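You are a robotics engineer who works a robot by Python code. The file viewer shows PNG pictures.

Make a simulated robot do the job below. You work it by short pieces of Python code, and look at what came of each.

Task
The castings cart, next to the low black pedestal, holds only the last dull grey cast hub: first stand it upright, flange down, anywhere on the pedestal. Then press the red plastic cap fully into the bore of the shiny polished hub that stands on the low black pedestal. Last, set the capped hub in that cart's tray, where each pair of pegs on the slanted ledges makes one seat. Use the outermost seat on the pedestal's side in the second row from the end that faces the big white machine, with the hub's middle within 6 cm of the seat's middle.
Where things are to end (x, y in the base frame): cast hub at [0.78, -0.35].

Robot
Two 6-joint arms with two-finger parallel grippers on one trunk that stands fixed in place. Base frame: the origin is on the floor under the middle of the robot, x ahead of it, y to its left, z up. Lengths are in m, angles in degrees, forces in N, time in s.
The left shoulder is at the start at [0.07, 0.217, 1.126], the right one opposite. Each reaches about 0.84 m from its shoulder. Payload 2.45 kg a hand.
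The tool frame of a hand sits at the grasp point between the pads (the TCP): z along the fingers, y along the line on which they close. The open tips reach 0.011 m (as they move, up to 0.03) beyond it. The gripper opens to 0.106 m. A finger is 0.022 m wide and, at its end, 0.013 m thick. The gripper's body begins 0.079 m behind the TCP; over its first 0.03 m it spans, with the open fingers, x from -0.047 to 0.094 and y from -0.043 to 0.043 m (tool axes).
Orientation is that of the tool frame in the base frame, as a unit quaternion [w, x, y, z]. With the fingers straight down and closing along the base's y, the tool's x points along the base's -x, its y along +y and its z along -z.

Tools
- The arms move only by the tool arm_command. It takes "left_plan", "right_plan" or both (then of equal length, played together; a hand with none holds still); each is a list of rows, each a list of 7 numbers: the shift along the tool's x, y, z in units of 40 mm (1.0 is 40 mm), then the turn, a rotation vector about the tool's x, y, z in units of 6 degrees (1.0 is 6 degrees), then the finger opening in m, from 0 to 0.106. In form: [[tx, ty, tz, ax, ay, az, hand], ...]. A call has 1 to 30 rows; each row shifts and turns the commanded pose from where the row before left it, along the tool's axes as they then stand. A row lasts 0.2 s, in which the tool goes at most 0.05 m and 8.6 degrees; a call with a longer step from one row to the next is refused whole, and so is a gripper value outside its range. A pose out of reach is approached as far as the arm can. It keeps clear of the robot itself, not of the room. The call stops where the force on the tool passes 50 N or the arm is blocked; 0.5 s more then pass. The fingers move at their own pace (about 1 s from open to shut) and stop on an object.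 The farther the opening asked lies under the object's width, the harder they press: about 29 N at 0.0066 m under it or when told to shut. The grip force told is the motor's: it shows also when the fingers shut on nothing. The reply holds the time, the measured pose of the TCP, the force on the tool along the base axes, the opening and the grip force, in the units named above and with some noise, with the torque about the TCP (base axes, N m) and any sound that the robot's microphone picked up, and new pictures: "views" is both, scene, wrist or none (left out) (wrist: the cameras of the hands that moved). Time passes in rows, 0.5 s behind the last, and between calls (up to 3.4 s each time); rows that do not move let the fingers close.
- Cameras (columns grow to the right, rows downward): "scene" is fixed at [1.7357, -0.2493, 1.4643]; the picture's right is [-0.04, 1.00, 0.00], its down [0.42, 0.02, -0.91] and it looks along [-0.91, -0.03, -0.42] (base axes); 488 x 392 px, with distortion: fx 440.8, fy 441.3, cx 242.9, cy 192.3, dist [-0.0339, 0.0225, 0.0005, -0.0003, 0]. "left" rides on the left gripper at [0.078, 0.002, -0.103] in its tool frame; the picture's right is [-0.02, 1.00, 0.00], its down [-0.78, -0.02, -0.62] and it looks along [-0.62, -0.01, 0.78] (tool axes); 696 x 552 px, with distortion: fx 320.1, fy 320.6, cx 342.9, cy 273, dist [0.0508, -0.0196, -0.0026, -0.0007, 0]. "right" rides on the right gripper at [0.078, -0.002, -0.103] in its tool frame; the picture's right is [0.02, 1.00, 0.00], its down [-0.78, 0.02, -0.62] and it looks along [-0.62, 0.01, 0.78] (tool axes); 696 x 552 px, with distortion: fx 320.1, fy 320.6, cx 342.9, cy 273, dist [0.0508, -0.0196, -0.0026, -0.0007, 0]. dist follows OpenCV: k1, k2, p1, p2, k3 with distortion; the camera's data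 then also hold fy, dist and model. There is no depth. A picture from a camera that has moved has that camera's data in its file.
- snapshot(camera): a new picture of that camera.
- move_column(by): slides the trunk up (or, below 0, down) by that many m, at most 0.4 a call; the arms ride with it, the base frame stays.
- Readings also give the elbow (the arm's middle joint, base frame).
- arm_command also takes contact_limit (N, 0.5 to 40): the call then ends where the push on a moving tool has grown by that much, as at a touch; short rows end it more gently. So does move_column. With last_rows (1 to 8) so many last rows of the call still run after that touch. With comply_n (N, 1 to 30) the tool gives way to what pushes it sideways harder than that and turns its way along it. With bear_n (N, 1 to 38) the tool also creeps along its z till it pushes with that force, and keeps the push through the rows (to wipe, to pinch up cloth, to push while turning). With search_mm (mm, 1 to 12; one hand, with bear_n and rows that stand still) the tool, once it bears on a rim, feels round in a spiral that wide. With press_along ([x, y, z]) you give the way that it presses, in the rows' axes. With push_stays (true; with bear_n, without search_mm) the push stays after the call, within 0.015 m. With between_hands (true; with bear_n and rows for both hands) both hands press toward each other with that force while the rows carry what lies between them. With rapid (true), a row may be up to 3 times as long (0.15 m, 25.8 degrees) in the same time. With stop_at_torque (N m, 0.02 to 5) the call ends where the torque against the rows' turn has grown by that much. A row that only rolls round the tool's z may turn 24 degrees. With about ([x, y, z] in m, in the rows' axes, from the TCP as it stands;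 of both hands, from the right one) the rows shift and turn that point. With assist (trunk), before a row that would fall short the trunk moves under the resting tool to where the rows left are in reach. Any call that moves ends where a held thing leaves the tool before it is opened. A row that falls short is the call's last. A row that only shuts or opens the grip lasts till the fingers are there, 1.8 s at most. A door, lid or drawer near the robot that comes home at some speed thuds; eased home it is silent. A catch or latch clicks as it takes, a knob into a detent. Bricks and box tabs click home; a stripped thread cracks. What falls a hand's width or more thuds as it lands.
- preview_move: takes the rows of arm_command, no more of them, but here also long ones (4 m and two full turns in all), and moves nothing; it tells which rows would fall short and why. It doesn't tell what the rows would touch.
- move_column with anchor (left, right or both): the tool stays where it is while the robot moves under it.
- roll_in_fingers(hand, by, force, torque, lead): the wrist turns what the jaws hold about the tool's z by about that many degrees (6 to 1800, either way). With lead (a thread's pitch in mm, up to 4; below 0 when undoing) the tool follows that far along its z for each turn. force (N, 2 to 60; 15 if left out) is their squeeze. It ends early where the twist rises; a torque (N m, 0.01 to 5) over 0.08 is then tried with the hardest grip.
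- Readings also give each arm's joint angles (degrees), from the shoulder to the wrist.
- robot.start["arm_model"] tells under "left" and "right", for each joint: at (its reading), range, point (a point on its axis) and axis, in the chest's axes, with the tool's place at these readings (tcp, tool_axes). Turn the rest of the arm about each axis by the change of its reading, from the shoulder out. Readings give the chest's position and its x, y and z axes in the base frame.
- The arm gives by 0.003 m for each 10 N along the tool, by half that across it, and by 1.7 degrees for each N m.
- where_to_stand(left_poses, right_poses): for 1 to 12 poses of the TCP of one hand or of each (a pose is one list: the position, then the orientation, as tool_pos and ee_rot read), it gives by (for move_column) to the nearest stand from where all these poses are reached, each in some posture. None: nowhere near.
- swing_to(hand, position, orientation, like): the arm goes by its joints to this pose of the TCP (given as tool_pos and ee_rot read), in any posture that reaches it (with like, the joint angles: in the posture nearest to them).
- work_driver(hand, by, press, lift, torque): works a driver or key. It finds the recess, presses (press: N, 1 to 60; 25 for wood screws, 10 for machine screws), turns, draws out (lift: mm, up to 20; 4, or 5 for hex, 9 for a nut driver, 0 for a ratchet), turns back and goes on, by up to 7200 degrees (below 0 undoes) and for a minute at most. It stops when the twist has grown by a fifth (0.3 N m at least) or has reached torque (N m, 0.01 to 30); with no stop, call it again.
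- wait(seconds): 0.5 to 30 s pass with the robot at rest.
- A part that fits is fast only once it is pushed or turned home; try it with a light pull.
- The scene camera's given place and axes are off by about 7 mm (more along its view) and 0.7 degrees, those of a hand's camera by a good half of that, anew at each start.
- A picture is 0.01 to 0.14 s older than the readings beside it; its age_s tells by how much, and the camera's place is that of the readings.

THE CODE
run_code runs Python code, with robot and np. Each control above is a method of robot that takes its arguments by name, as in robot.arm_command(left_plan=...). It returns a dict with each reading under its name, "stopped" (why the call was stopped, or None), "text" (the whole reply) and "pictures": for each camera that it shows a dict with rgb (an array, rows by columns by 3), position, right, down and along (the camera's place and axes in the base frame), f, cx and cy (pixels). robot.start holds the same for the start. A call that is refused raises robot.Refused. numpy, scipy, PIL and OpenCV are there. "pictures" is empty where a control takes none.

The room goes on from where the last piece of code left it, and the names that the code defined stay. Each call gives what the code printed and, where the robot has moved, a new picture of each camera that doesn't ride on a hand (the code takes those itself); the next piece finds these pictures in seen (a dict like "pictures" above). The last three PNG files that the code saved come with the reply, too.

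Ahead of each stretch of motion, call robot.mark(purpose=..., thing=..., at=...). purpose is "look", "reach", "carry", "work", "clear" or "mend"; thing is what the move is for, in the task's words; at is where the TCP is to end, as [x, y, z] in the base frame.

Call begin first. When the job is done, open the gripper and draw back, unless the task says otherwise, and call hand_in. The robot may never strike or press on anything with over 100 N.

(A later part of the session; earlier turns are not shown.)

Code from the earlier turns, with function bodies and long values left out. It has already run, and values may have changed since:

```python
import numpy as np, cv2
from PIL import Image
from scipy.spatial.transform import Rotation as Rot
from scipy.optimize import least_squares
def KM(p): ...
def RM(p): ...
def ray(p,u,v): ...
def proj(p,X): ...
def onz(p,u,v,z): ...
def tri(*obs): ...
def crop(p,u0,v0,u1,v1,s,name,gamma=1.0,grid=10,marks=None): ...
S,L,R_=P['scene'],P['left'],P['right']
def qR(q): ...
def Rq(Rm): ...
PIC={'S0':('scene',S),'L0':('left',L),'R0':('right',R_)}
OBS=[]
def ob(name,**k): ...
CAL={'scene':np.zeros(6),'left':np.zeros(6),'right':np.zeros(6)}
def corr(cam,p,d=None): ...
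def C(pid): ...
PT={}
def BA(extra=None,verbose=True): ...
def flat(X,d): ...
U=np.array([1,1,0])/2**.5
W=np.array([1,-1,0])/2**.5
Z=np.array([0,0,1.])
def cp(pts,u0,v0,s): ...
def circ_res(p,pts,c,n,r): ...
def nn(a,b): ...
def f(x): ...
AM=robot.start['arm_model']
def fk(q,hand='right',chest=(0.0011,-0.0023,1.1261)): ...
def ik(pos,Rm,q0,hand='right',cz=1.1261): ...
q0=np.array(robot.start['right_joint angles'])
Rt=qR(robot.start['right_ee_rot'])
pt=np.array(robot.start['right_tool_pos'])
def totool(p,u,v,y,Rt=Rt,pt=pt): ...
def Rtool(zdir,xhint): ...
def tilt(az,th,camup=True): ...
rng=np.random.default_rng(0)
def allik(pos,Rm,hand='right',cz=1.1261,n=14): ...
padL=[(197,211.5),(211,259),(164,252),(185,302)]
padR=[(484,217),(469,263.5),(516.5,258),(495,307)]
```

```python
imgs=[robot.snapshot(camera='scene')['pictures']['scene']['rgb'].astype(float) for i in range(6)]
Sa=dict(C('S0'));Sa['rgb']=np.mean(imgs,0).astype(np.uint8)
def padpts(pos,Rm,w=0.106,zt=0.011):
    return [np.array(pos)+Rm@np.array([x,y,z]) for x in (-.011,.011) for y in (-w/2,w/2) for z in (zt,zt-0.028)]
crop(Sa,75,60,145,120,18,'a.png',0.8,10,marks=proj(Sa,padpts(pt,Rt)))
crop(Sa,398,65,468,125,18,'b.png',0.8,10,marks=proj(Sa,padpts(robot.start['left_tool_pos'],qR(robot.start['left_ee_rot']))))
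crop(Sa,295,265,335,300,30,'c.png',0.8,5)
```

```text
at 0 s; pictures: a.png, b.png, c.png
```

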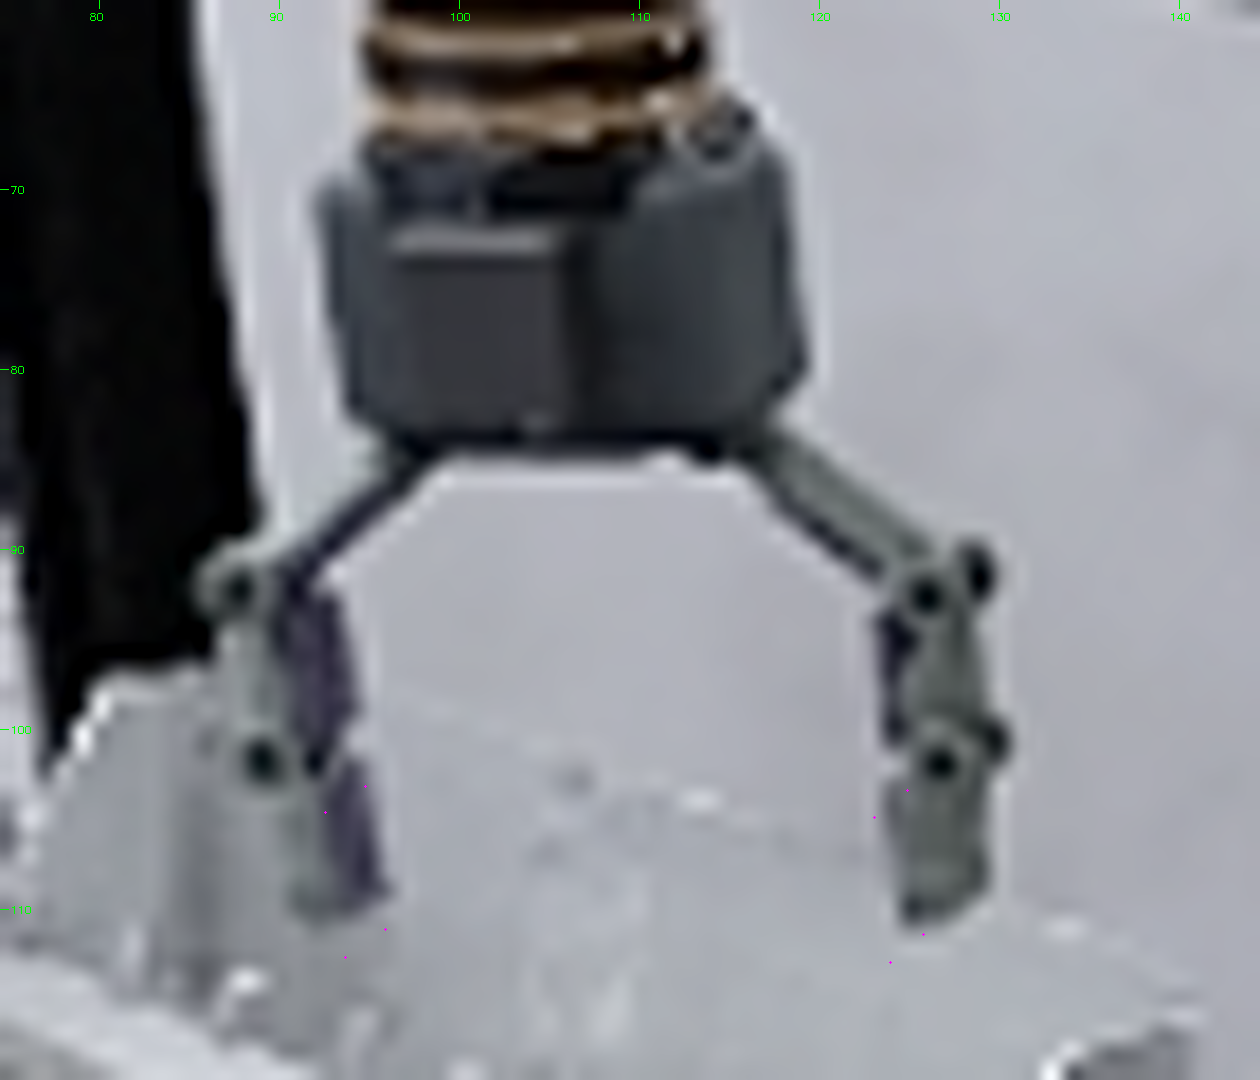

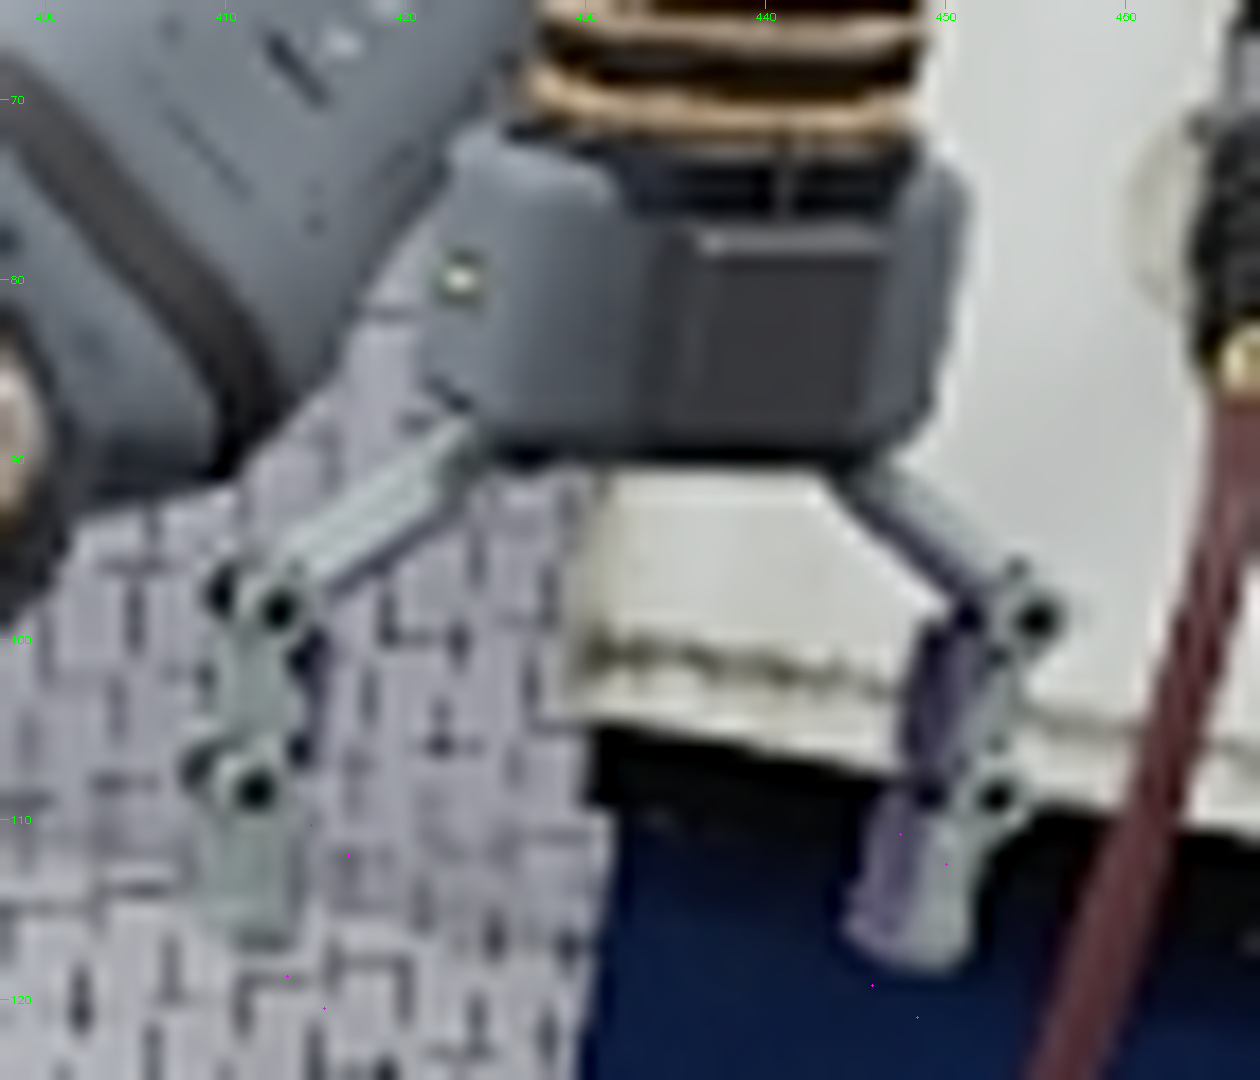

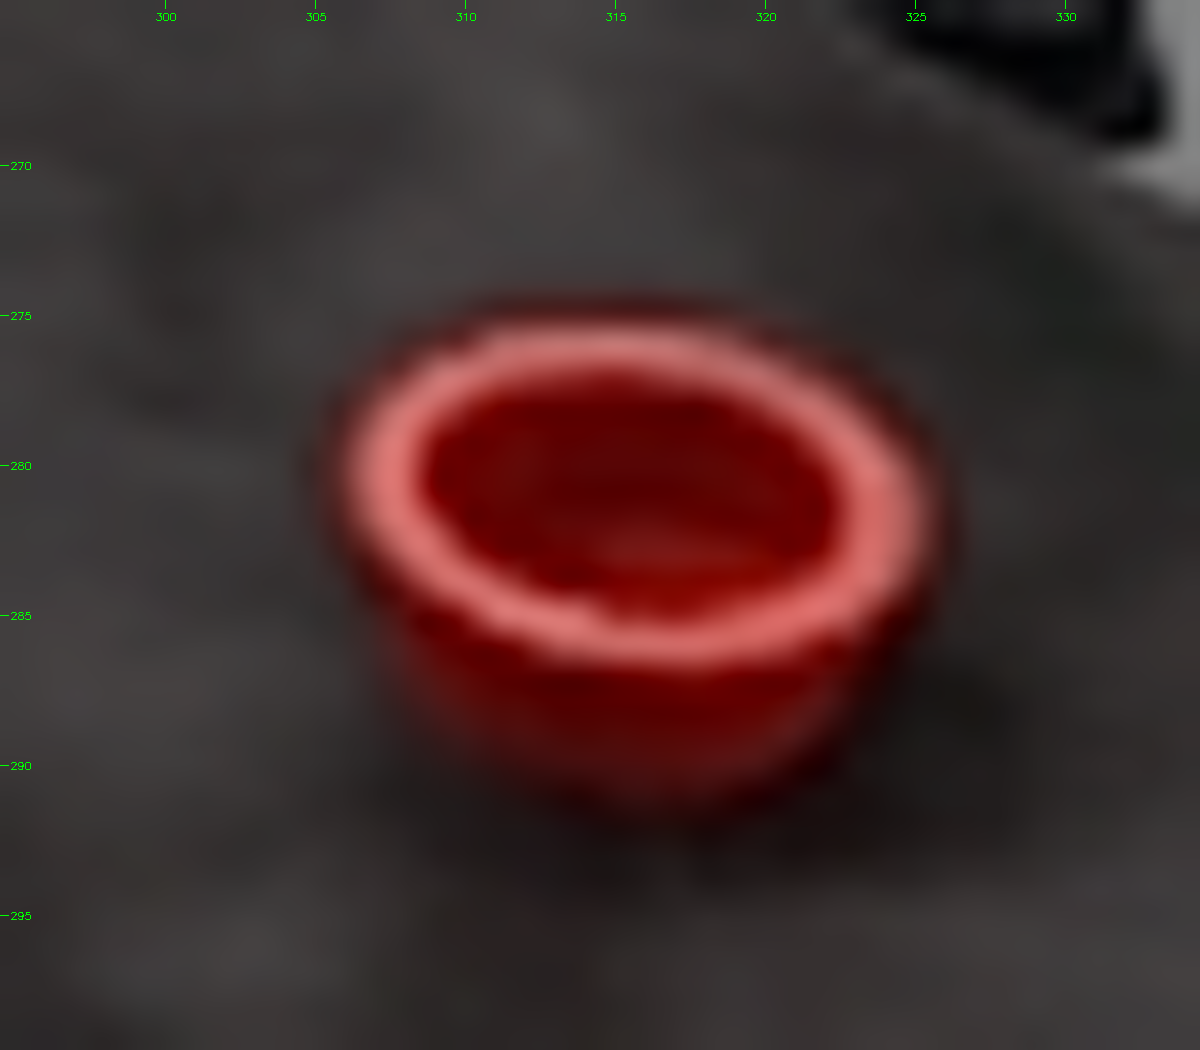

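```python
def onplane(p,u,v,n,c):
    d=ray(p,u,v);o=p['position'];return o+d*(c-o@n)/(d@n)
def uwz(X): return np.array([X@U,X@W,X[2]]).round(3)
for w in [.47,.49,.5]:
    print(w,[uwz(onplane(C('S0'),u,v,W,w)) for u,v in [(232,147),(148,118),(230,178),(228,183),(229,252)]])
print([uwz(onplane(C('S0'),u,v,U,-.035)) for u,v in [(232,147),(230,178),(228,183),(47,246),(43,242)]])
print('plate',[uwz(onplane(C('S0'),u,v,W,w)) for u,v,w in [(28,228,1.2),(178,392,1.2),(28,228,1.3),(178,392,1.3)]])
NL=nn(np.radians(25),0)
CAST=np.array([0.538,-0.6976,0.988])
def grasp(contact,axis,fwd,th,px=0.008,pz=0.005):
    f=fwd-axis*(fwd@axis);f/=np.linalg.norm(f);t=np.radians(th)
    Rm=Rtool(f*np.sin(t)-axis*np.cos(t),f*np.cos(t)+axis*np.sin(t))
    return contact-Rm@np.array([px,0,pz]),Rm
def dirz(a): return np.array([np.cos(np.radians(a)),np.sin(np.radians(a)),0])
for cz in [1.126,1.2,1.26]:
  for az in [-45,-60,-30]:
    p,Rm=grasp(CAST-NL*.026,NL,dirz(az),35)
    q,e=ik(p,Rm,[5,79,0,82,36,-50,-128],cz=cz);_,_,pts=fk(q,chest=(.0011,-.0023,cz))
    print(cz,az,q.round(0),round(e,1),'elbow',uwz(pts[3]),'wrist',uwz(pts[5]))
for cz in [1.126,1.08,1.04,1.0]:
    p,Rm=grasp(np.array([.78,-.35,.732+.049]),Z,dirz(-28),35)
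    q,e=ik(p,Rm,[60,5,0,40,-15,-70,-155],cz=cz);_,_,pts=fk(q,chest=(.0011,-.0023,cz))
    print(cz,q.round(0),round(e,1),'elbow',pts[3].round(3),uwz(pts[3]),'wrist',pts[5].round(3),uwz(pts[5]))
```

```text
0.47 [array([-0.022,  0.47 ,  0.991]), array([-0.559,  0.47 ,  0.986]), array([-0.034,  0.47 ,  0.874]), array([-0.045,  0.47 ,  0.851]), array([-0.045,  0.47 ,  0.565])]
0.49 [array([1.000e-03, 4.900e-01, 1.001e+00]), array([-0.524,  0.49 ,  0.997]), array([-0.011,  0.49 ,  0.886]), array([-0.022,  0.49 ,  0.864]), array([-0.021,  0.49 ,  0.585])]
0.5 [array([0.013, 0.5  , 1.006]), array([-0.507,  0.5  ,  1.002]), array([0.001, 0.5  , 0.893]), array([-0.01 ,  0.5  ,  0.871]), array([-0.01 ,  0.5  ,  0.594])]
[array([-0.035,  0.458,  0.985]), array([-0.035,  0.469,  0.873]), array([-0.035,  0.479,  0.857]), array([-0.035,  1.11 ,  0.859]), array([-0.035,  1.118,  0.874])]
plate [array([0.192, 1.2  , 1.039]), array([0.712, 1.2  , 1.025]), array([0.615, 1.3  , 1.25 ]), array([0.878, 1.3  , 1.243])]
1.126 -45 [ -10.   90.    0.   86.   35.  -45. -109.] 5.3 elbow [-0.294  0.434  1.122] wrist [-0.107  0.693  1.069]
1.126 -60 [  11.   68.    0.   86.   19.  -64. -113.] 0.0 elbow [-0.265  0.435  1.026] wrist [-0.075  0.693  1.071]
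1.126 -30 [  -8.   90.    0.   81.   50.  -36. -138.] 19.5 elbow [-0.294  0.434  1.123] wrist [-0.132  0.711  1.077]
1.2 -45 [  -4.   73.    0.   83.   22.  -43. -116.] 0.0 elbow [-0.29   0.421  1.112] wrist [-0.113  0.688  1.069]
1.2 -60 [   8.   61.    0.   82.   10.  -58. -110.] 0.0 elbow [-0.252  0.423  1.061] wrist [-0.075  0.693  1.071]
1.2 -30 [ -22.   90.    0.   81.   31.  -23. -114.] 2.6 elbow [-0.296  0.433  1.19 ] wrist [-0.149  0.695  1.07 ]
1.26 -45 [  -0.   61.    0.   77.   13.  -40. -120.] 0.0 elbow [-0.268  0.408  1.117] wrist [-0.113  0.688  1.069]
1.26 -60 [   9.   53.    0.   76.    3.  -52. -110.] 0.0 elbow [-0.233  0.412  1.089] wrist [-0.075  0.693  1.071]
1.26 -30 [  -7.   68.    0.   75.   29.  -26. -139.] 0.0 elbow [-0.288  0.41   1.147] wrist [-0.151  0.693  1.071]
1.126 [  62.    7.    0.   22.  -12.  -53. -152.] 0.0 elbow [ 0.345 -0.252  1.016] [0.066 0.422 1.016] wrist [ 0.662 -0.287  0.958] [0.265 0.671 0.958]
1.08 [  60.    7.    0.   35.  -11.  -63. -155.] 0.0 elbow [ 0.34  -0.254  0.958] [0.061 0.42  0.958] wrist [ 0.662 -0.287  0.958] [0.265 0.671 0.958]
1.04 [  61.    7.    0.   41.  -10.  -69. -156.] 0.0 elbow [ 0.342 -0.255  0.922] [0.062 0.422 0.922] wrist [ 0.662 -0.287  0.958] [0.265 0.671 0.958]
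1.0 [  63.    7.    0.   44.  -10.  -74. -158.] 0.0 elbow [ 0.346 -0.255  0.894] [0.064 0.425 0.894] wrist [ 0.662 -0.287  0.958] [0.265 0.671 0.958]
at 0 s; pictures: none, as the robot has not moved
```

```python
from scipy.spatial.transform import Slerp
BOX={'cart':((-1.2,.46,0),(-.02,1.55,.88)),'ledges':((-1.2,.5,0),(-.05,1.5,.947)),'wall':((-1.1,.455,0),(-.015,.505,1.0)),'gusset':((-.04,.5,0),(-.015,.54,.95)),'ped':((.16,.485,0),(.66,.985,.732))}
def bd(X,b):
    Y=np.c_[X@U,X@W,X[:,2]];d=np.maximum(np.maximum(np.array(b[0])-Y,Y-np.array(b[1])),0);return np.linalg.norm(d,axis=1)
def armclear(q,cz):
    p,Rm,pts=fk(q,chest=(.0011,-.0023,cz));best=(9,'')
    t=np.linspace(0,1,12)[:,None]
    for nm,a,b,r in [('upper',pts[1],pts[3],.047),('elbow',pts[3],pts[3],.062),('fore',pts[3],pts[5],.042),('wrist',pts[5],p-Rm[:,2]*.13,.047)]:
        X=a+(b-a)*t
        for k,bx in BOX.items():
            d=bd(X,bx).min()-r
            if d<best[0]: best=(round(d,3),nm+'-'+k)
    return best
def simpath(poses,q,cz,every=1):
    for i,(p,Rm) in enumerate(poses):
        q,e=ik(p,Rm,q,cz=cz)
        if i%every==0 or e>.5 or i==len(poses)-1: print(i,p.round(3),q.round(0),round(e,1),armclear(q,cz))
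    return q
from scipy.interpolate import PchipInterpolator,CubicSpline
def spline(way,n,ease=True):
    # smooth path through way poses [(p,R)...], n rows
    ps=np.array([w[0] for w in way]);R0=way[0][1]
    rv=np.array([Rot.from_matrix(w[1]@R0.T).as_rotvec() for w in way])
    ds=np.maximum(np.linalg.norm(np.diff(ps,axis=0),axis=1)/.05,np.linalg.norm(np.diff(rv,axis=0),axis=1)/np.radians(8.6))
    s=np.r_[0,np.cumsum(ds+1e-6)];s/=s[-1]
    fp=PchipInterpolator(s,ps);fr=PchipInterpolator(s,rv)
    v=np.ones(n)
    if ease and n>=5: v[0]=v[-1]=.35;v[1]=v[-2]=.75
    t=np.cumsum(v)/v.sum()
    return [(fp(x),Rot.from_rotvec(fr(x)).as_matrix()@R0) for x in t]
CZ=1.26
pg,Rg=grasp(CAST-NL*.026,NL,W,35)
ppre=pg-Rg[:,2]*.075+NL*.03
qpre,e=ik(ppre,Rg,[0,61,0,77,13,-40,-120],cz=CZ);print('pre',ppre,qpre.round(0),e)
for t in np.linspace(0,1,9):
    q=q0+(qpre-q0)*t;print(fk(q,chest=(0,0,CZ))[0].round(3),armclear(q,CZ))
pp,Rp=grasp(np.array([.78,-.35,.732+.049]),Z,dirz(-30),35)
dz=CZ-1.09
Rmid=Slerp([0,1],Rot.from_matrix([Rg,Rp]))(.55).as_matrix()
way=[(pg,Rg),(pg+NL*.035,Rg),(pg+NL*.035+Z*.04+U*.07,Slerp([0,1],Rot.from_matrix([Rg,Rp]))(.3).as_matrix()),(np.array([.70,-.49,1.03]),Rp),(pp+Z*(dz+.025),Rp)]
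q=simpath(spline(way,16),qpre,CZ)
for cz in [1.2,1.15,1.12,1.09]: print(cz,armclear(q,cz))
q=simpath([(pp,Rp)],q,1.09)
```

```text
pre [ 0.48498643 -0.64458643  1.02469703] [-23.  90.   0. 100.  17. -57. -84.] 31.926269606472353
[ 0.254 -0.772  1.24 ] (np.float64(0.295), 'upper-wall')
[ 0.257 -0.79   1.197] (np.float64(0.287), 'upper-wall')
[ 0.268 -0.805  1.16 ] (np.float64(0.275), 'elbow-wall')
[ 0.289 -0.815  1.129] (np.float64(0.241), 'wrist-ledges')
[ 0.321 -0.814  1.101] (np.float64(0.201), 'wrist-ledges')
[ 0.364 -0.8    1.075] (np.float64(0.164), 'wrist-ledges')
[ 0.413 -0.767  1.05 ] (np.float64(0.132), 'wrist-ledges')
[ 0.462 -0.714  1.03 ] (np.float64(0.105), 'wrist-ledges')
[ 0.505 -0.641  1.016] (np.float64(0.085), 'wrist-ledges')
0 [ 0.534 -0.697  0.972] [  -4.   65.    0.   80.   14.  -41. -116.] 0.0 (np.float64(0.043), 'wrist-ledges')
1 [ 0.529 -0.688  0.993] [  -9.   73.    0.   85.   17.  -42. -109.] 0.0 (np.float64(0.064), 'wrist-ledges')
2 [ 0.545 -0.67   1.016] [  -4.   72.    0.   87.   23.  -47. -117.] 0.0 (np.float64(0.091), 'wrist-ledges')
3 [ 0.571 -0.647  1.031] [  10.   63.    0.   85.   26.  -56. -134.] 0.0 (np.float64(0.072), 'elbow-wall')
4 [ 0.593 -0.624  1.032] [  19.   55.    0.   83.   24.  -63. -144.] 0.0 (np.float64(0.048), 'elbow-wall')
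5 [ 0.616 -0.599  1.032] [  27.   48.    0.   79.   22.  -68. -151.] 0.0 (np.float64(0.034), 'elbow-wall')
6 [ 0.638 -0.573  1.031] [  34.   41.    0.   75.   19.  -73. -158.] 0.0 (np.float64(0.031), 'elbow-wall')
7 [ 0.66  -0.546  1.031] [  41.   36.    0.   69.   16.  -77. -162.] 0.0 (np.float64(0.035), 'elbow-wall')
8 [ 0.681 -0.519  1.031] [  46.   30.    0.   64.   12.  -78. -164.] 0.0 (np.float64(0.043), 'elbow-wall')
9 [ 0.699 -0.491  1.03 ] [  50.   26.    0.   60.    8.  -79. -164.] 0.0 (np.float64(0.049), 'elbow-wall')
10 [ 0.716 -0.464  1.027] [  52.   22.    0.   58.    4.  -78. -163.] 0.0 (np.float64(0.053), 'elbow-wall')
11 [ 0.731 -0.435  1.019] [  54.   18.    0.   54.   -0.  -76. -161.] 0.0 (np.float64(0.059), 'elbow-wall')
12 [ 0.746 -0.407  1.007] [  56.   14.    0.   50.   -4.  -73. -159.] 0.0 (np.float64(0.069), 'elbow-wall')
13 [ 0.759 -0.378  0.993] [  58.   10.    0.   44.   -8.  -70. -157.] 0.0 (np.float64(0.083), 'elbow-wall')
14 [ 0.768 -0.356  0.981] [  60.    8.    0.   39.  -11.  -67. -154.] 0.0 (np.float64(0.097), 'elbow-wall')
15 [ 0.772 -0.345  0.976] [  61.    7.    0.   36.  -12.  -66. -153.] 0.0 (np.float64(0.105), 'elbow-wall')
1.2 (np.float64(0.057), 'elbow-wall')
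1.15 (np.float64(0.03), 'elbow-wall')
1.12 (np.float64(0.024), 'elbow-wall')
1.09 (np.float64(0.024), 'elbow-wall')
0 [ 0.772 -0.345  0.781] [  61.    6.    0.   32.  -13.  -61. -152.] 0.0 (np.float64(0.025), 'elbow-wall')
at 0 s; pictures: none, as the robot has not moved
```

```python
print([uwz(onz(C('S0'),u,v,.945)) for u,v in [(72,141.5),(110.5,133),(28,150.5)]])
BOX.update({'cart':((-1.2,.45,0),(-.035,1.55,.88)),'wall':((-1.1,.44,0),(-.035,.49,.99)),'gusset':((-.055,.49,0),(-.035,.52,.95))})
for CZ in [1.28,1.32,1.36]:
  for az in [-45,-52,-60]:
    pg,Rg=grasp(CAST-NL*.026,NL,dirz(az),35)
    ppre=pg-Rg[:,2]*.03+NL*.07
    qpre,e=ik(ppre,Rg,[0,61,0,77,13,-40,-120],cz=CZ);qg,e2=ik(pg,Rg,qpre,cz=CZ)
    print(CZ,az,ppre.round(3),qpre.round(0),round(e,1),qg.round(0),round(e2,1),armclear(qg,CZ))
```

```text
[array([-0.593,  0.791,  0.945]), array([-0.596,  0.628,  0.945]), array([-0.599,  0.955,  0.945])]
1.28 -45 [ 0.501 -0.66   1.038] [-24.  90.   0.  95.  18. -50. -86.] 20.2 [   1.   58.    0.   74.   10.  -38. -121.] 0.0 (np.float64(0.031), 'wrist-ledges')
1.28 -52 [ 0.503 -0.658  1.039] [-23.  90.   0.  96.  19. -53. -80.] 9.4 [   5.   54.    0.   74.    5.  -44. -115.] 0.0 (np.float64(0.031), 'wrist-ledges')
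1.28 -60 [ 0.507 -0.656  1.039] [-13.  79.   0.  97.  17. -61. -86.] 0.0 [   9.   51.    0.   73.   -0.  -50. -109.] 0.0 (np.float64(0.032), 'wrist-ledges')
1.32 -45 [ 0.501 -0.66   1.038] [-30.  90.   0.  94.  11. -44. -77.] 6.3 [   4.   52.    0.   68.    5.  -33. -123.] 0.0 (np.float64(0.031), 'wrist-ledges')
1.32 -52 [ 0.503 -0.658  1.039] [-20.  79.   0.  95.  11. -51. -86.] 0.0 [   7.   49.    0.   68.   -1.  -39. -115.] 0.0 (np.float64(0.031), 'wrist-ledges')
1.32 -60 [ 0.507 -0.656  1.039] [ -8.  67.   0.  93.   8. -60. -93.] 0.0 [  11.   46.    0.   67.   -6.  -44. -108.] 0.0 (np.float64(0.032), 'wrist-ledges')
1.36 -45 [ 0.501 -0.66   1.038] [-19.  71.   0.  90.   5. -42. -94.] 0.0 [   8.   46.    0.   60.   -1.  -28. -123.] 0.0 (np.float64(0.031), 'wrist-ledges')
1.36 -52 [ 0.503 -0.658  1.039] [-13.  65.   0.  90.   4. -49. -96.] 0.0 [  10.   44.    0.   60.   -7.  -33. -114.] 0.0 (np.float64(0.031), 'wrist-ledges')
1.36 -60 [ 0.507 -0.656  1.039] [ -6.  58.   0.  89.   1. -57. -96.] 0.0 [  14.   41.    0.   58.  -12.  -38. -106.] 0.0 (np.float64(0.032), 'wrist-ledges')
at 0 s; pictures: none, as the robot has not moved
```

```python
CZ=1.34
pg,Rg=grasp(CAST-NL*.026,NL,dirz(-56),35)
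ppre=pg-Rg[:,2]*.02+NL*.075
qpre,e=ik(ppre,Rg,[-8,60,0,90,5,-55,-95],cz=CZ);print(ppre.round(3),qpre.round(0),e)
for t in np.linspace(0,1,9):
    q=q0+(qpre-q0)*t;print(fk(q,chest=(0,0,CZ))[0].round(3),armclear(q,CZ))
assert e<.5 and qpre[1]<75
ST={}
def upd(r,show=True):
    ST['p']=np.array(r['right_tool_pos']);ST['R']=qR(r['right_ee_rot']);ST['q']=np.array(r['right_joint angles']);ST['r']=r
    if 'chest position' in r: ST['cz']=r['chest position'][2]
    if show: print('\n'.join(l for l in r['text'].split('\n') if not l.startswith('left_') and not l.startswith('chest axes')))
    return r
def snap(pid,cam='right',name=None):
    r=robot.snapshot(camera=cam);PIC[pid]=(cam,r['pictures'][cam]);TP[pid]=(ST['p'].copy(),ST['R'].copy())
    if name: Image.fromarray(r['pictures'][cam]['rgb']).resize(tuple(2*np.array(r['pictures'][cam]['rgb'].shape[1::-1])),Image.BICUBIC).save(name)
TP={}
robot.mark(purpose='reach',thing='dull grey cast hub',at=[float(v) for v in pg])
upd(robot.move_column(by=CZ-1.1261))
upd(robot.swing_to(hand='right',position=[float(v) for v in ppre],orientation=Rq(Rg),like=[float(v) for v in qpre]))
snap('R1',name='a.png')
```

```text
[ 0.509 -0.662  1.038] [ -9.  64.   0.  90.   6. -54. -96.] 6.046991785189127e-13
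[ 0.254 -0.772  1.32 ] (np.float64(0.37), 'upper-wall')
[ 0.245 -0.795  1.254] (np.float64(0.36), 'upper-wall')
[ 0.246 -0.812  1.195] (np.float64(0.323), 'wrist-ledges')
[ 0.26  -0.822  1.144] (np.float64(0.264), 'wrist-ledges')
[ 0.291 -0.822  1.1  ] (np.float64(0.212), 'wrist-ledges')
[ 0.335 -0.807  1.064] (np.float64(0.169), 'wrist-ledges')
[ 0.391 -0.775  1.04 ] (np.float64(0.136), 'wrist-ledges')
[ 0.451 -0.726  1.03 ] (np.float64(0.116), 'wrist-ledges')
[ 0.508 -0.66   1.038] (np.float64(0.11), 'wrist-ledges')
time_s: 3.1
right_tool_pos: [0.2573, -0.7756, 1.3168]
right_ee_rot: [0.0, 0.0, 1.0, 0.0]
right_force: [-0.1, 0.6, -0.5]
right_moment: [0.01, -0.04, 0.02]
right_width: 0.106
right_grasp_force: 0.0
right_joint angles: [-12.7, 112.5, 0.0, 24.7, 111.5, -104.3, -60.0]
right_elbow: [0.1238, -0.4912, 1.4444]
trunk travel left (down, up): [-0.812, 0.128]
chest position: [0.0025, -0.002, 1.3397]
time_s: 6.6
right_tool_pos: [0.5094, -0.6627, 1.0375]
right_ee_rot: [0.198, 0.755, -0.428, 0.455]
right_force: [-0.4, 0.5, 0.8]
right_moment: [-0.05, 0.0, 0.01]
right_width: 0.106
right_grasp_force: 0.1
right_joint angles: [-10.1, 66.4, 0.0, 90.8, 6.9, -53.9, -94.5]
right_elbow: [0.0821, -0.4887, 1.2171]
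trunk travel left (down, up): [-0.812, 0.128]
chest position: [0.0017, -0.002, 1.3394]
at 7 s; pictures: scene, a.png
```

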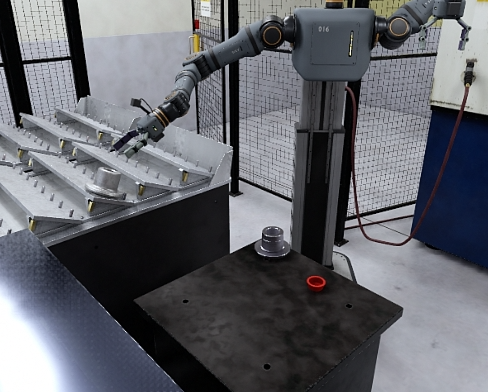

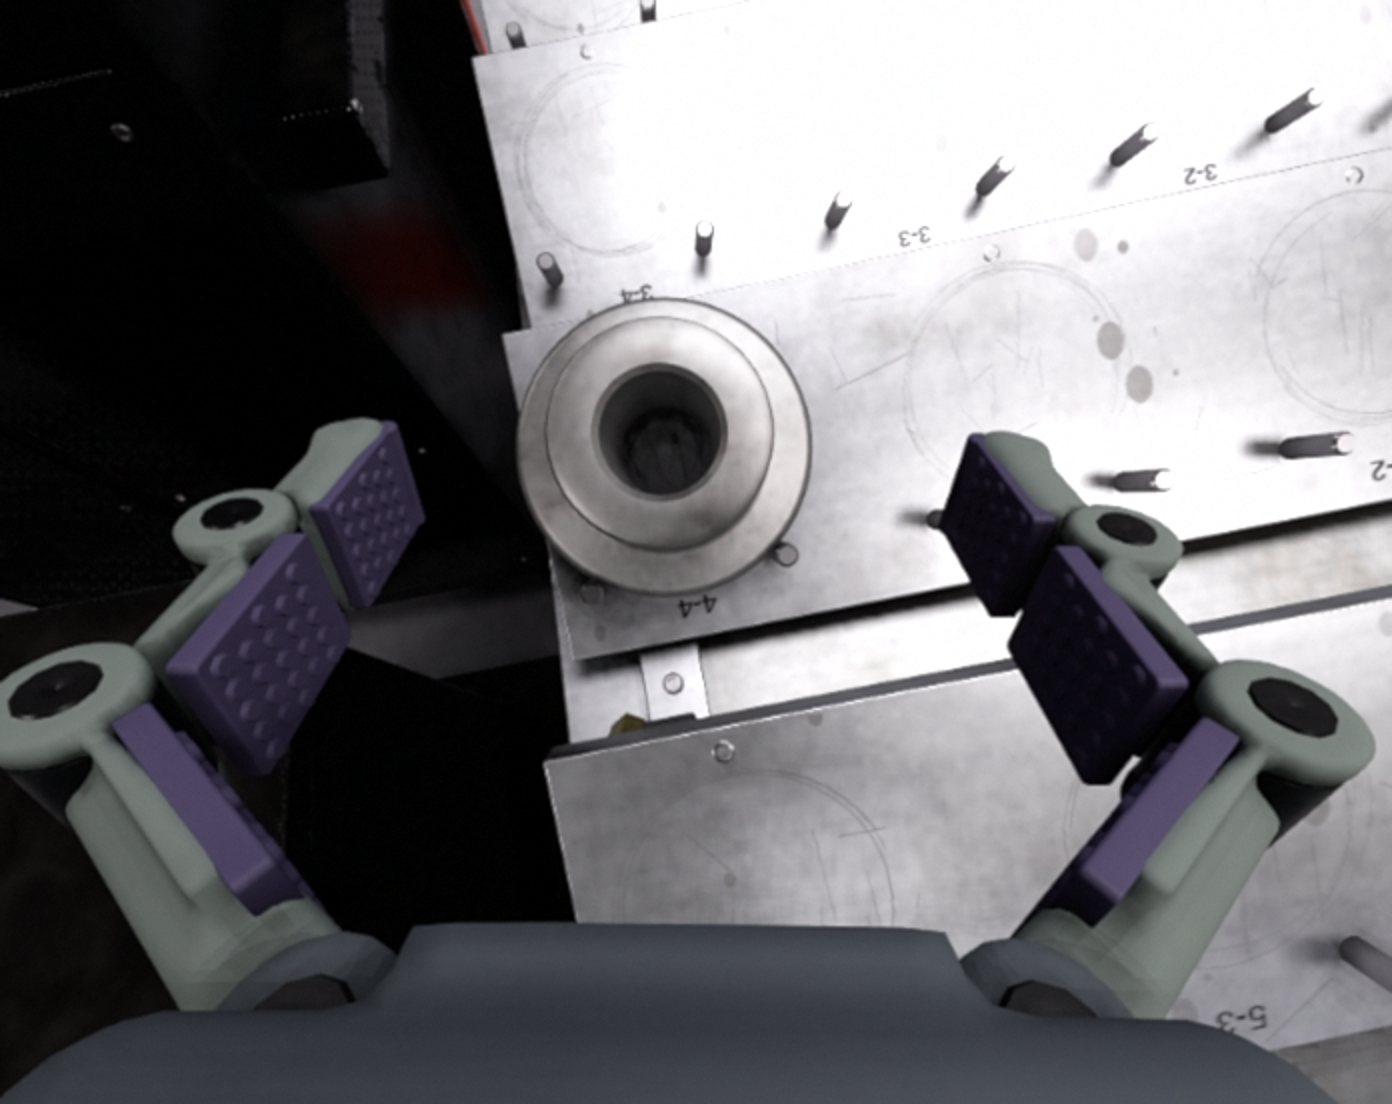

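```python
def h2(u,v): return (u/2-.25,v/2-.25)
ob('cast',R1=h2(659.5,433))
for n,uv in {'3-4b':(546,262),'3-4a':(704,230),'3-3b':(842,201),'3-3a':(1005,164),'4-4b':(592,593),'4-3a':(1163,480),'4-2b':(1346,444),'c5':(545,762),'c3':(472,58)}.items(): ob(n,R1=h2(*uv))
ob('4-4a',R0=(389.8,326.3),R1=h2(786,554))
ob('s4',R0=(278.3,336.8),R1=h2(992,252));ob('s5',R0=(455.3,330.5),R1=h2(722,750))
ob('st1',R0=(275,293.3),R1=h2(1110,340));ob('st2',R0=(279.8,276.8),R1=h2(1140,384))
ob('low4',R0=(436.3,336),R1=h2(574,659))
BA(flat)
def toolcam(pid):
    p=C(pid);pt,Rt=TP[pid];return Rt.T@(p['position']-pt)
print(toolcam('R1'))
def pads(pid,Lp,Rp,w):
    p=C(pid);pt,Rt=TP[pid]
    for a,b in zip(Lp,Rp):
        o=Rt.T@(p['position']-pt);da=Rt.T@ray(p,*a);db=Rt.T@ray(p,*b)
        da/=da[2];db/=db[2];t=w/(db[1]-da[1]);print((o+da*t).round(4),(o+db*t).round(4))
pads('R1',padL,padR,.106)
crop(C('R1'),245,135,420,340,7,'a.png',1,10)
```

```text
scene [ 0.  -3.5 -2.1] [ 0.63 -0.33 -0.37]
left [ 0.6  1.  -0.3] [-0.07  0.13  0.18]
right [2.6 4.5 3.7] [-0.22 -0.1  -0.09]
3-3a [ 0.5157 -0.9218  0.9229] [('S0', [-0.0, -0.2]), ('R0', [-0.5, 0.9]), ('R1', [0.0, 0.6])]
3-3b [ 0.5695 -0.8697  0.9212] [('S0', [-0.3, 0.9]), ('R0', [0.1, 1.3]), ('R1', [0.3, 0.3])]
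3-4a [ 0.616  -0.8236  0.9212] [('S0', [-0.6, 0.4]), ('R0', [0.4, 0.5]), ('R1', [0.3, 0.1])]
3-4b [ 0.6685 -0.7692  0.9227] [('S0', [0.0, -0.0]), ('R0', [0.2, -0.4]), ('R1', [-0.0, -0.2])]
4-1a [ 0.2019 -1.0053  0.9223] [('S0', [-0.1, -0.0]), ('R0', [0.0, -0.0])]
4-1b [ 0.2557 -0.9521  0.9222] [('S0', [0.1, 0.1]), ('R0', [-0.0, 0.0])]
4-2a [ 0.3015 -0.9057  0.9218] [('S0', [0.2, 0.1]), ('R0', [-0.0, 0.0])]
4-2b [ 0.3523 -0.8523  0.9232] [('S0', [0.3, -0.3]), ('R0', [-0.3, 0.1]), ('R1', [-0.1, 0.2])]
4-3a [ 0.3991 -0.8069  0.9221] [('S0', [0.1, 0.8]), ('R0', [0.3, -0.1]), ('R1', [0.1, -0.2])]
4-4a [ 0.4997 -0.7066  0.9227] [('R0', [0.3, -0.2]), ('R1', [0.0, -0.2])]
4-4b [ 0.5523 -0.6534  0.9235] [('S0', [0.6, -0.2]), ('R0', [0.0, -0.2]), ('R1', [-0.0, -0.2])]
5-2a [ 0.186  -0.7898  0.9233] [('S0', [-0.1, 0.0]), ('R0', [0.0, -0.0])]
5-2b [ 0.2382 -0.7372  0.9227] [('S0', [-0.7, 0.1]), ('R0', [0.1, -0.0])]
5-3a [ 0.2838 -0.6902  0.9231] [('S0', [-0.1, 0.0]), ('R0', [0.0, -0.0])]
5-3b [ 0.3377 -0.6378  0.9222] [('S0', [-0.0, 0.0]), ('R0', [0.0, -0.0])]
c3 [ 0.7556 -0.8318  0.9476] [('S0', [-0.3, -0.4]), ('R0', [0.1, -0.9]), ('R1', [-0.2, -0.1])]
c5 [ 0.5224 -0.5997  0.9487] [('S0', [-0.0, -0.7]), ('R0', [0.3, -0.5]), ('R1', [-0.1, -0.2])]
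c6 [ 0.407  -0.4836  0.9483] [('S0', [0.3, -0.3]), ('R0', [-0.1, -0.0])]
cast [ 0.5412 -0.695   0.9901] [('S0', [1.0, -0.2]), ('R0', [-0.1, -0.2]), ('R1', [-0.1, -0.1])]
holeA [ 0.8139 -0.4383  0.736 ] [('S0', [0.1, 0.1]), ('R0', [-0.2, -0.0]), ('L0', [0.1, -0.3])]
holeB [ 1.0254 -0.2272  0.7357] [('S0', [-0.0, 0.1]), ('R0', [0.1, -0.3]), ('L0', [0.0, 0.1])]
holeC [ 0.8123 -0.0149  0.7358] [('S0', [-0.0, 0.1]), ('L0', [0.0, -0.1])]
low4 [ 0.5517 -0.6301  0.8941] [('R0', [-0.5, 0.2]), ('R1', [-0.0, 0.3])]
pedF [ 1.1598 -0.2256  0.7354] [('R0', [0.1, 0.3]), ('L0', [-0.1, -0.1])]
pedR [0.8125 0.1243 0.735 ] [('S0', [-0.2, -0.5]), ('L0', [0.2, 0.5])]
pol [ 0.5571 -0.2087  0.8063] [('S0', [0.1, 0.3]), ('R0', [0.0, -0.0]), ('L0', [-0.1, 0.1])]
s4 [ 0.4956 -0.8482  0.9467] [('R0', [0.1, -0.1]), ('R1', [-0.0, -0.1])]
s5 [ 0.4794 -0.633   0.9461] [('R0', [-0.2, 0.1]), ('R1', [-0.0, 0.1])]
st1 [ 0.4399 -0.8495  0.9285] [('R0', [-0.1, 0.1]), ('R1', [0.0, 0.1])]
st2 [ 0.4212 -0.8432  0.9207] [('R0', [-0.1, 0.1]), ('R1', [0.0, 0.1])]
[ 0.07293916  0.0022799  -0.10457156]
[ 0.015  -0.0503  0.0023] [0.0152 0.0557 0.0023]
[-0.0062 -0.0502  0.0019] [-0.0061  0.0558  0.0019]
[ 0.0161 -0.0502 -0.0251] [ 0.0163  0.0558 -0.0251]
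[-0.0046 -0.0499 -0.025 ] [-0.0046  0.0561 -0.025 ]
at 7 s; pictures: a.png
```

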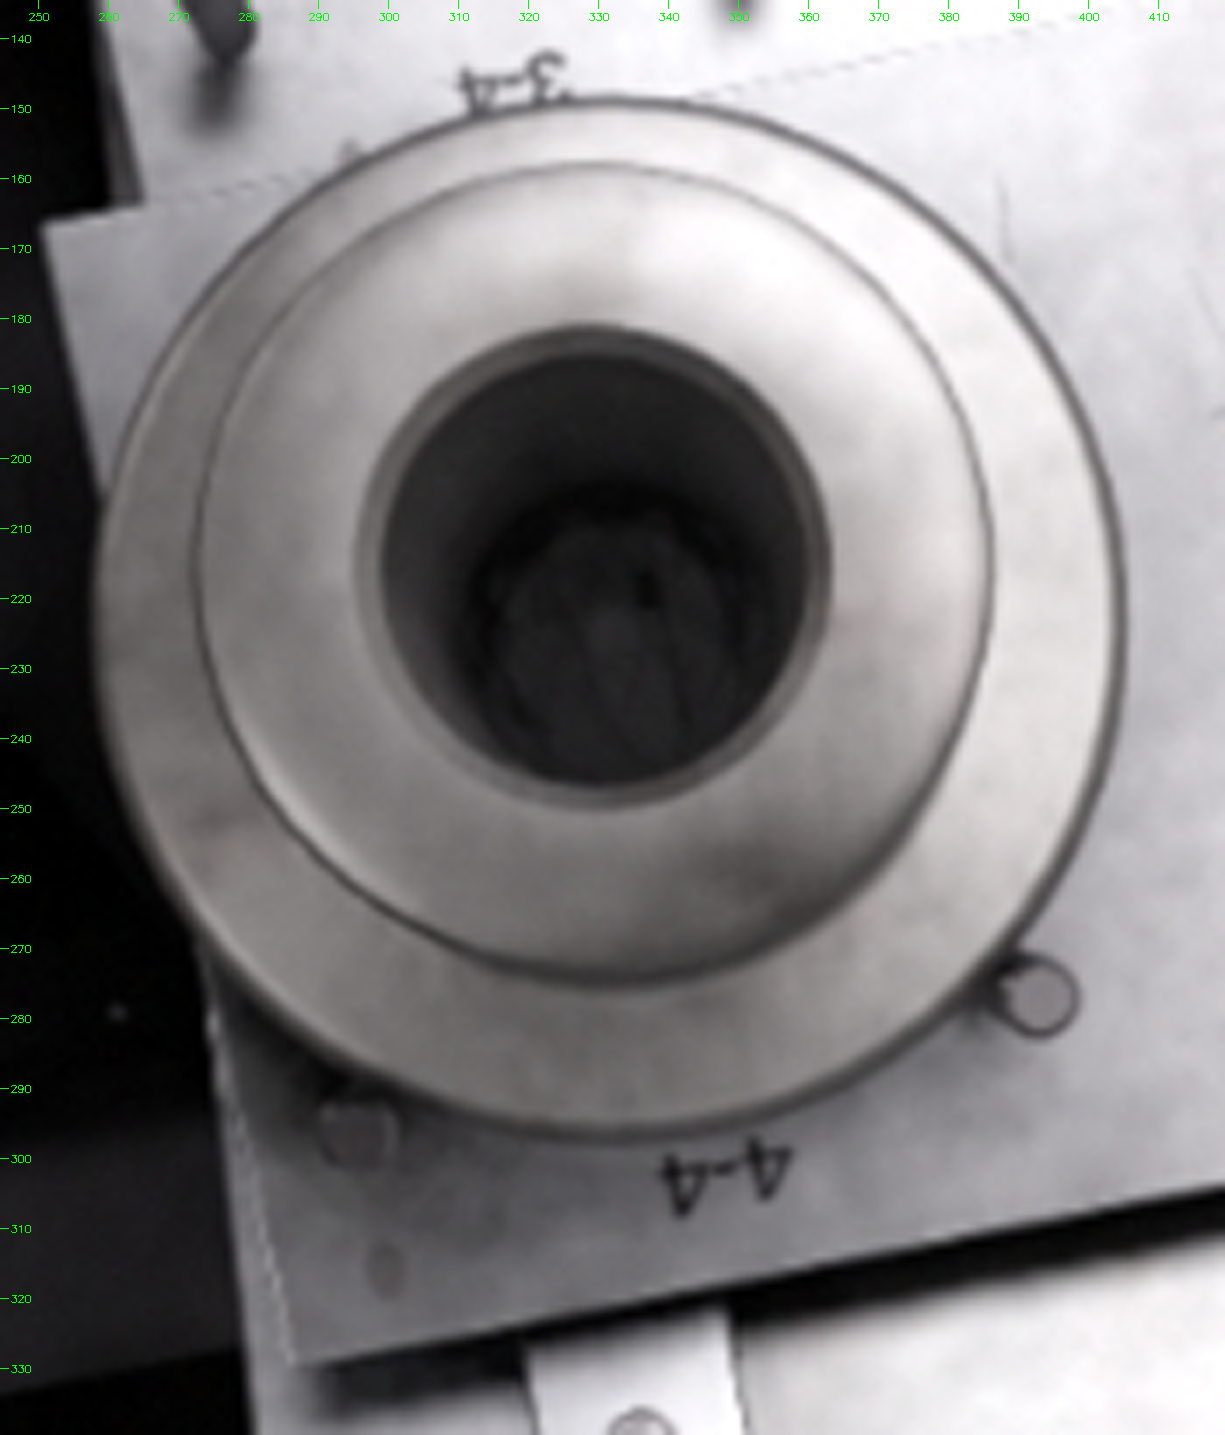

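```python
DP={}
def C(pid):
    c,p=PIC[pid];return corr(c,p,CAL[c]+DP.get(pid,0))
MOUNT={'position':np.array([.078,-.002,-.103])}
def _mount():
    Rs=[TP[k][1].T@RM(PIC[k][1]).T for k in TP if PIC[k][0]=='right']
    m=dict(PIC['R0'][1]);m['position']=np.array([.078,-.002,-.1035]);Rm=Rot.from_matrix(Rs).mean().as_matrix();m['right'],m['down'],m['along']=Rm.T;return m
TP['R0']=(pt,Rt)
def padgeo(d=None,Lp=padL,Rp=padR,w=.106):
    p=corr('right',MT,d);o=p['position'];out=[]
    for a,b in zip(Lp,Rp):
        da=ray(p,*a);db=ray(p,*b);da/=da[2];db/=db[2];t=w/(db[1]-da[1]);out.append(o+(da+db)/2*t)
    return np.array(out)
MT=_mount()
def BA(extra=None,verbose=None):
    names=sorted({o[0] for o in OBS if sum(1 for k in OBS if k[0]==o[0])>1})
    X0=[PT[n] if n in PT else tri(*[(C(o[1]),o[2],o[3]) for o in OBS if o[0]==n])[0] for n in names]
    cams=['scene','left','right'];obs=[o for o in OBS if o[0] in names]
    hp=[k for k in PIC if PIC[k][0]=='right' and any(o[1]==k for o in obs)]
    sig={'scene':np.array([.005,.005,.009]+[np.radians(.5)]*3),'left':np.array([.003,.003,.005]+[np.radians(.3)]*3)};sig['right']=sig['left']
    sp=np.array([.0006]*3+[np.radians(.1)]*3);n0=18+6*len(hp)
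    def f(x):
        d={c:x[6*i:6*i+6] for i,c in enumerate(cams)};dp={k:x[18+6*i:24+6*i] for i,k in enumerate(hp)}
        X=dict(zip(names,x[n0:].reshape(-1,3)));r=[]
        for pid,(c,p) in PIC.items():
            oo=[o for o in obs if o[1]==pid]
            if not oo: continue
            uv=proj(corr(c,p,d[c]+dp.get(pid,0)),[X[o[0]] for o in oo])
            r.append(((uv-np.array([o[2:4] for o in oo]))/np.array([[o[4]] for o in oo])).ravel())
        r+=[d[c]/sig[c] for c in cams]+[dp[k]/sp for k in hp]
        r.append([padgeo(d['right'])[:,1].mean()/.0005])
        if extra: r.append(np.ravel(extra(X,d)))
        return np.concatenate(r)
    s=least_squares(f,np.concatenate([CAL[c] for c in cams]+[DP.get(k,np.zeros(6)) for k in hp]+X0),x_scale=0.01,max_nfev=25)
    for i,c in enumerate(cams): CAL[c]=s.x[6*i:6*i+6]
    for i,k in enumerate(hp): DP[k]=s.x[18+6*i:24+6*i]
    PT.update(zip(names,s.x[n0:].reshape(-1,3)))
    for c in cams: print(c,(CAL[c][:3]*1000).round(1),np.degrees(CAL[c][3:]).round(2))
    for k in hp: print(k,(DP[k][:3]*1000).round(1),np.degrees(DP[k][3:]).round(2))
    for n in (verbose or []): print(n,PT[n].round(4),[(o[1],(proj(C(o[1]),PT[n])[0]-o[2:4]).round(1).tolist()) for o in obs if o[0]==n])
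    print('pads',padgeo().round(4).tolist(),'cost',s.cost)
BA(flat,['cast','pol','holeA','c5','4-4a','4-4b','s4','st1','st2','low4'])
A=np.array([PT[k] for k in ['c3','c5','c6']]);print('ledge',[uwz(PT[k]) for k in ['c3','c5','c6','low4','cast','4-4a','4-4b']])
```

```text
scene [ 0.3 -2.8 -3.8] [ 0.49 -0.37 -0.37]
left [0.8 0.7 1. ] [-0.05  0.19  0.2 ]
right [1.5 3.4 6.7] [-0.27 -0.11 -0.06]
R0 [0.  0.1 0.1] [ 0.   -0.   -0.06]
R1 [0.2 0.  0. ] [-0.03 -0.    0.06]
cast [ 0.5434 -0.6962  0.987 ] [('S0', [0.9, -0.2]), ('R0', [-0.3, -0.0]), ('R1', [-0.0, -0.1])]
pol [ 0.5587 -0.2095  0.8031] [('S0', [-0.0, 0.1]), ('R0', [0.0, -0.0]), ('L0', [-0.0, 0.0])]
holeA [ 0.8159 -0.4391  0.7328] [('S0', [0.1, 0.1]), ('R0', [-0.2, -0.0]), ('L0', [0.1, -0.2])]
c5 [ 0.5247 -0.6003  0.9452] [('S0', [0.0, -0.5]), ('R0', [0.2, -0.4]), ('R1', [-0.1, -0.2])]
4-4a [ 0.5017 -0.7077  0.9193] [('R0', [0.3, -0.2]), ('R1', [0.0, -0.2])]
4-4b [ 0.5546 -0.6543  0.9202] [('S0', [0.5, -0.1]), ('R0', [-0.0, -0.1]), ('R1', [-0.0, -0.2])]
s4 [ 0.4974 -0.8494  0.9436] [('R0', [0.1, -0.2]), ('R1', [-0.0, -0.1])]
st1 [ 0.4416 -0.8506  0.9253] [('R0', [0.0, -0.0]), ('R1', [-0.0, -0.0])]
st2 [ 0.4229 -0.8444  0.9175] [('R0', [-0.0, 0.0]), ('R1', [0.0, 0.0])]
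low4 [ 0.5541 -0.6308  0.8905] [('R0', [-0.5, 0.3]), ('R1', [-0.0, 0.3])]
pads [[0.0132, -0.0001, 0.0064], [-0.0081, 0.0, 0.0059], [0.0143, 0.0001, -0.021], [-0.0065, 0.0003, -0.0209]] cost 16.338515274020665
ledge [array([-0.053,  1.125,  0.945]), array([-0.053,  0.796,  0.945]), array([-0.053,  0.631,  0.945]), array([-0.054,  0.838,  0.891]), array([-0.108,  0.877,  0.987]), array([-0.146,  0.855,  0.919]), array([-0.07 ,  0.855,  0.92 ])]
at 7 s; pictures: none, as the robot has not moved
```

```python
def rows(poses,w,start=None):
    p,Rm=start or (ST['p'],ST['R']);out=[]
    ws=w if np.ndim(w) else [w]*len(poses)
    for (p2,R2),wi in zip(poses,ws):
        out.append([float(v) for v in np.r_[Rm.T@(p2-p)/.04,np.degrees(Rot.from_matrix(Rm.T@R2).as_rotvec())/6,wi]]);p,Rm=p2,R2
    return out
def here(): return (ST['p'].copy(),ST['R'].copy())
def fl(p): return [float(v) for v in p]
pg,Rg=grasp(PT['cast']-NL*.025,NL,dirz(-56),35,px=.003,pz=.0065)
print(pg,(pg-ST['p']),np.degrees(Rot.from_matrix(Rg@ST['R'].T).magnitude()))
ps=spline([here(),(pg+NL*.03-Rg[:,2]*.003,Rg),(pg,Rg)],7)
plan=rows(ps,np.linspace(.102,.088,7))
print(robot.preview_move(right_plan=plan)['text'])
robot.mark(purpose='reach',thing='dull grey cast hub',at=fl(pg))
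upd(robot.arm_command(right_plan=plan))
print('err',(ST['p']-pg).round(4))
snap('R2',name='a.png')
```

```text
[ 0.54687488 -0.697772    0.96502098] [ 0.03747488 -0.035072   -0.07247902] 0.20998272273251917
every row is in reach
time_s: 8.5
right_tool_pos: [0.5456, -0.6983, 0.9661]
right_ee_rot: [0.199, 0.757, -0.424, 0.456]
right_force: [-0.7, -0.3, 0.4]
right_moment: [-0.02, 0.06, -0.02]
right_width: 0.0879
right_grasp_force: 0.1
right_joint angles: [10.1, 45.8, 0.0, 65.0, -5.4, -39.8, -111.6]
right_elbow: [0.137, -0.4302, 1.1392]
right joints allow a turn about the tool's z of: [280.0, -60.0]
trunk travel left (down, up): [-0.812, 0.128]
chest position: [0.0019, -0.0019, 1.3394]
err [-0.0013 -0.0005  0.0011]
at 9 s; pictures: scene, a.png
```

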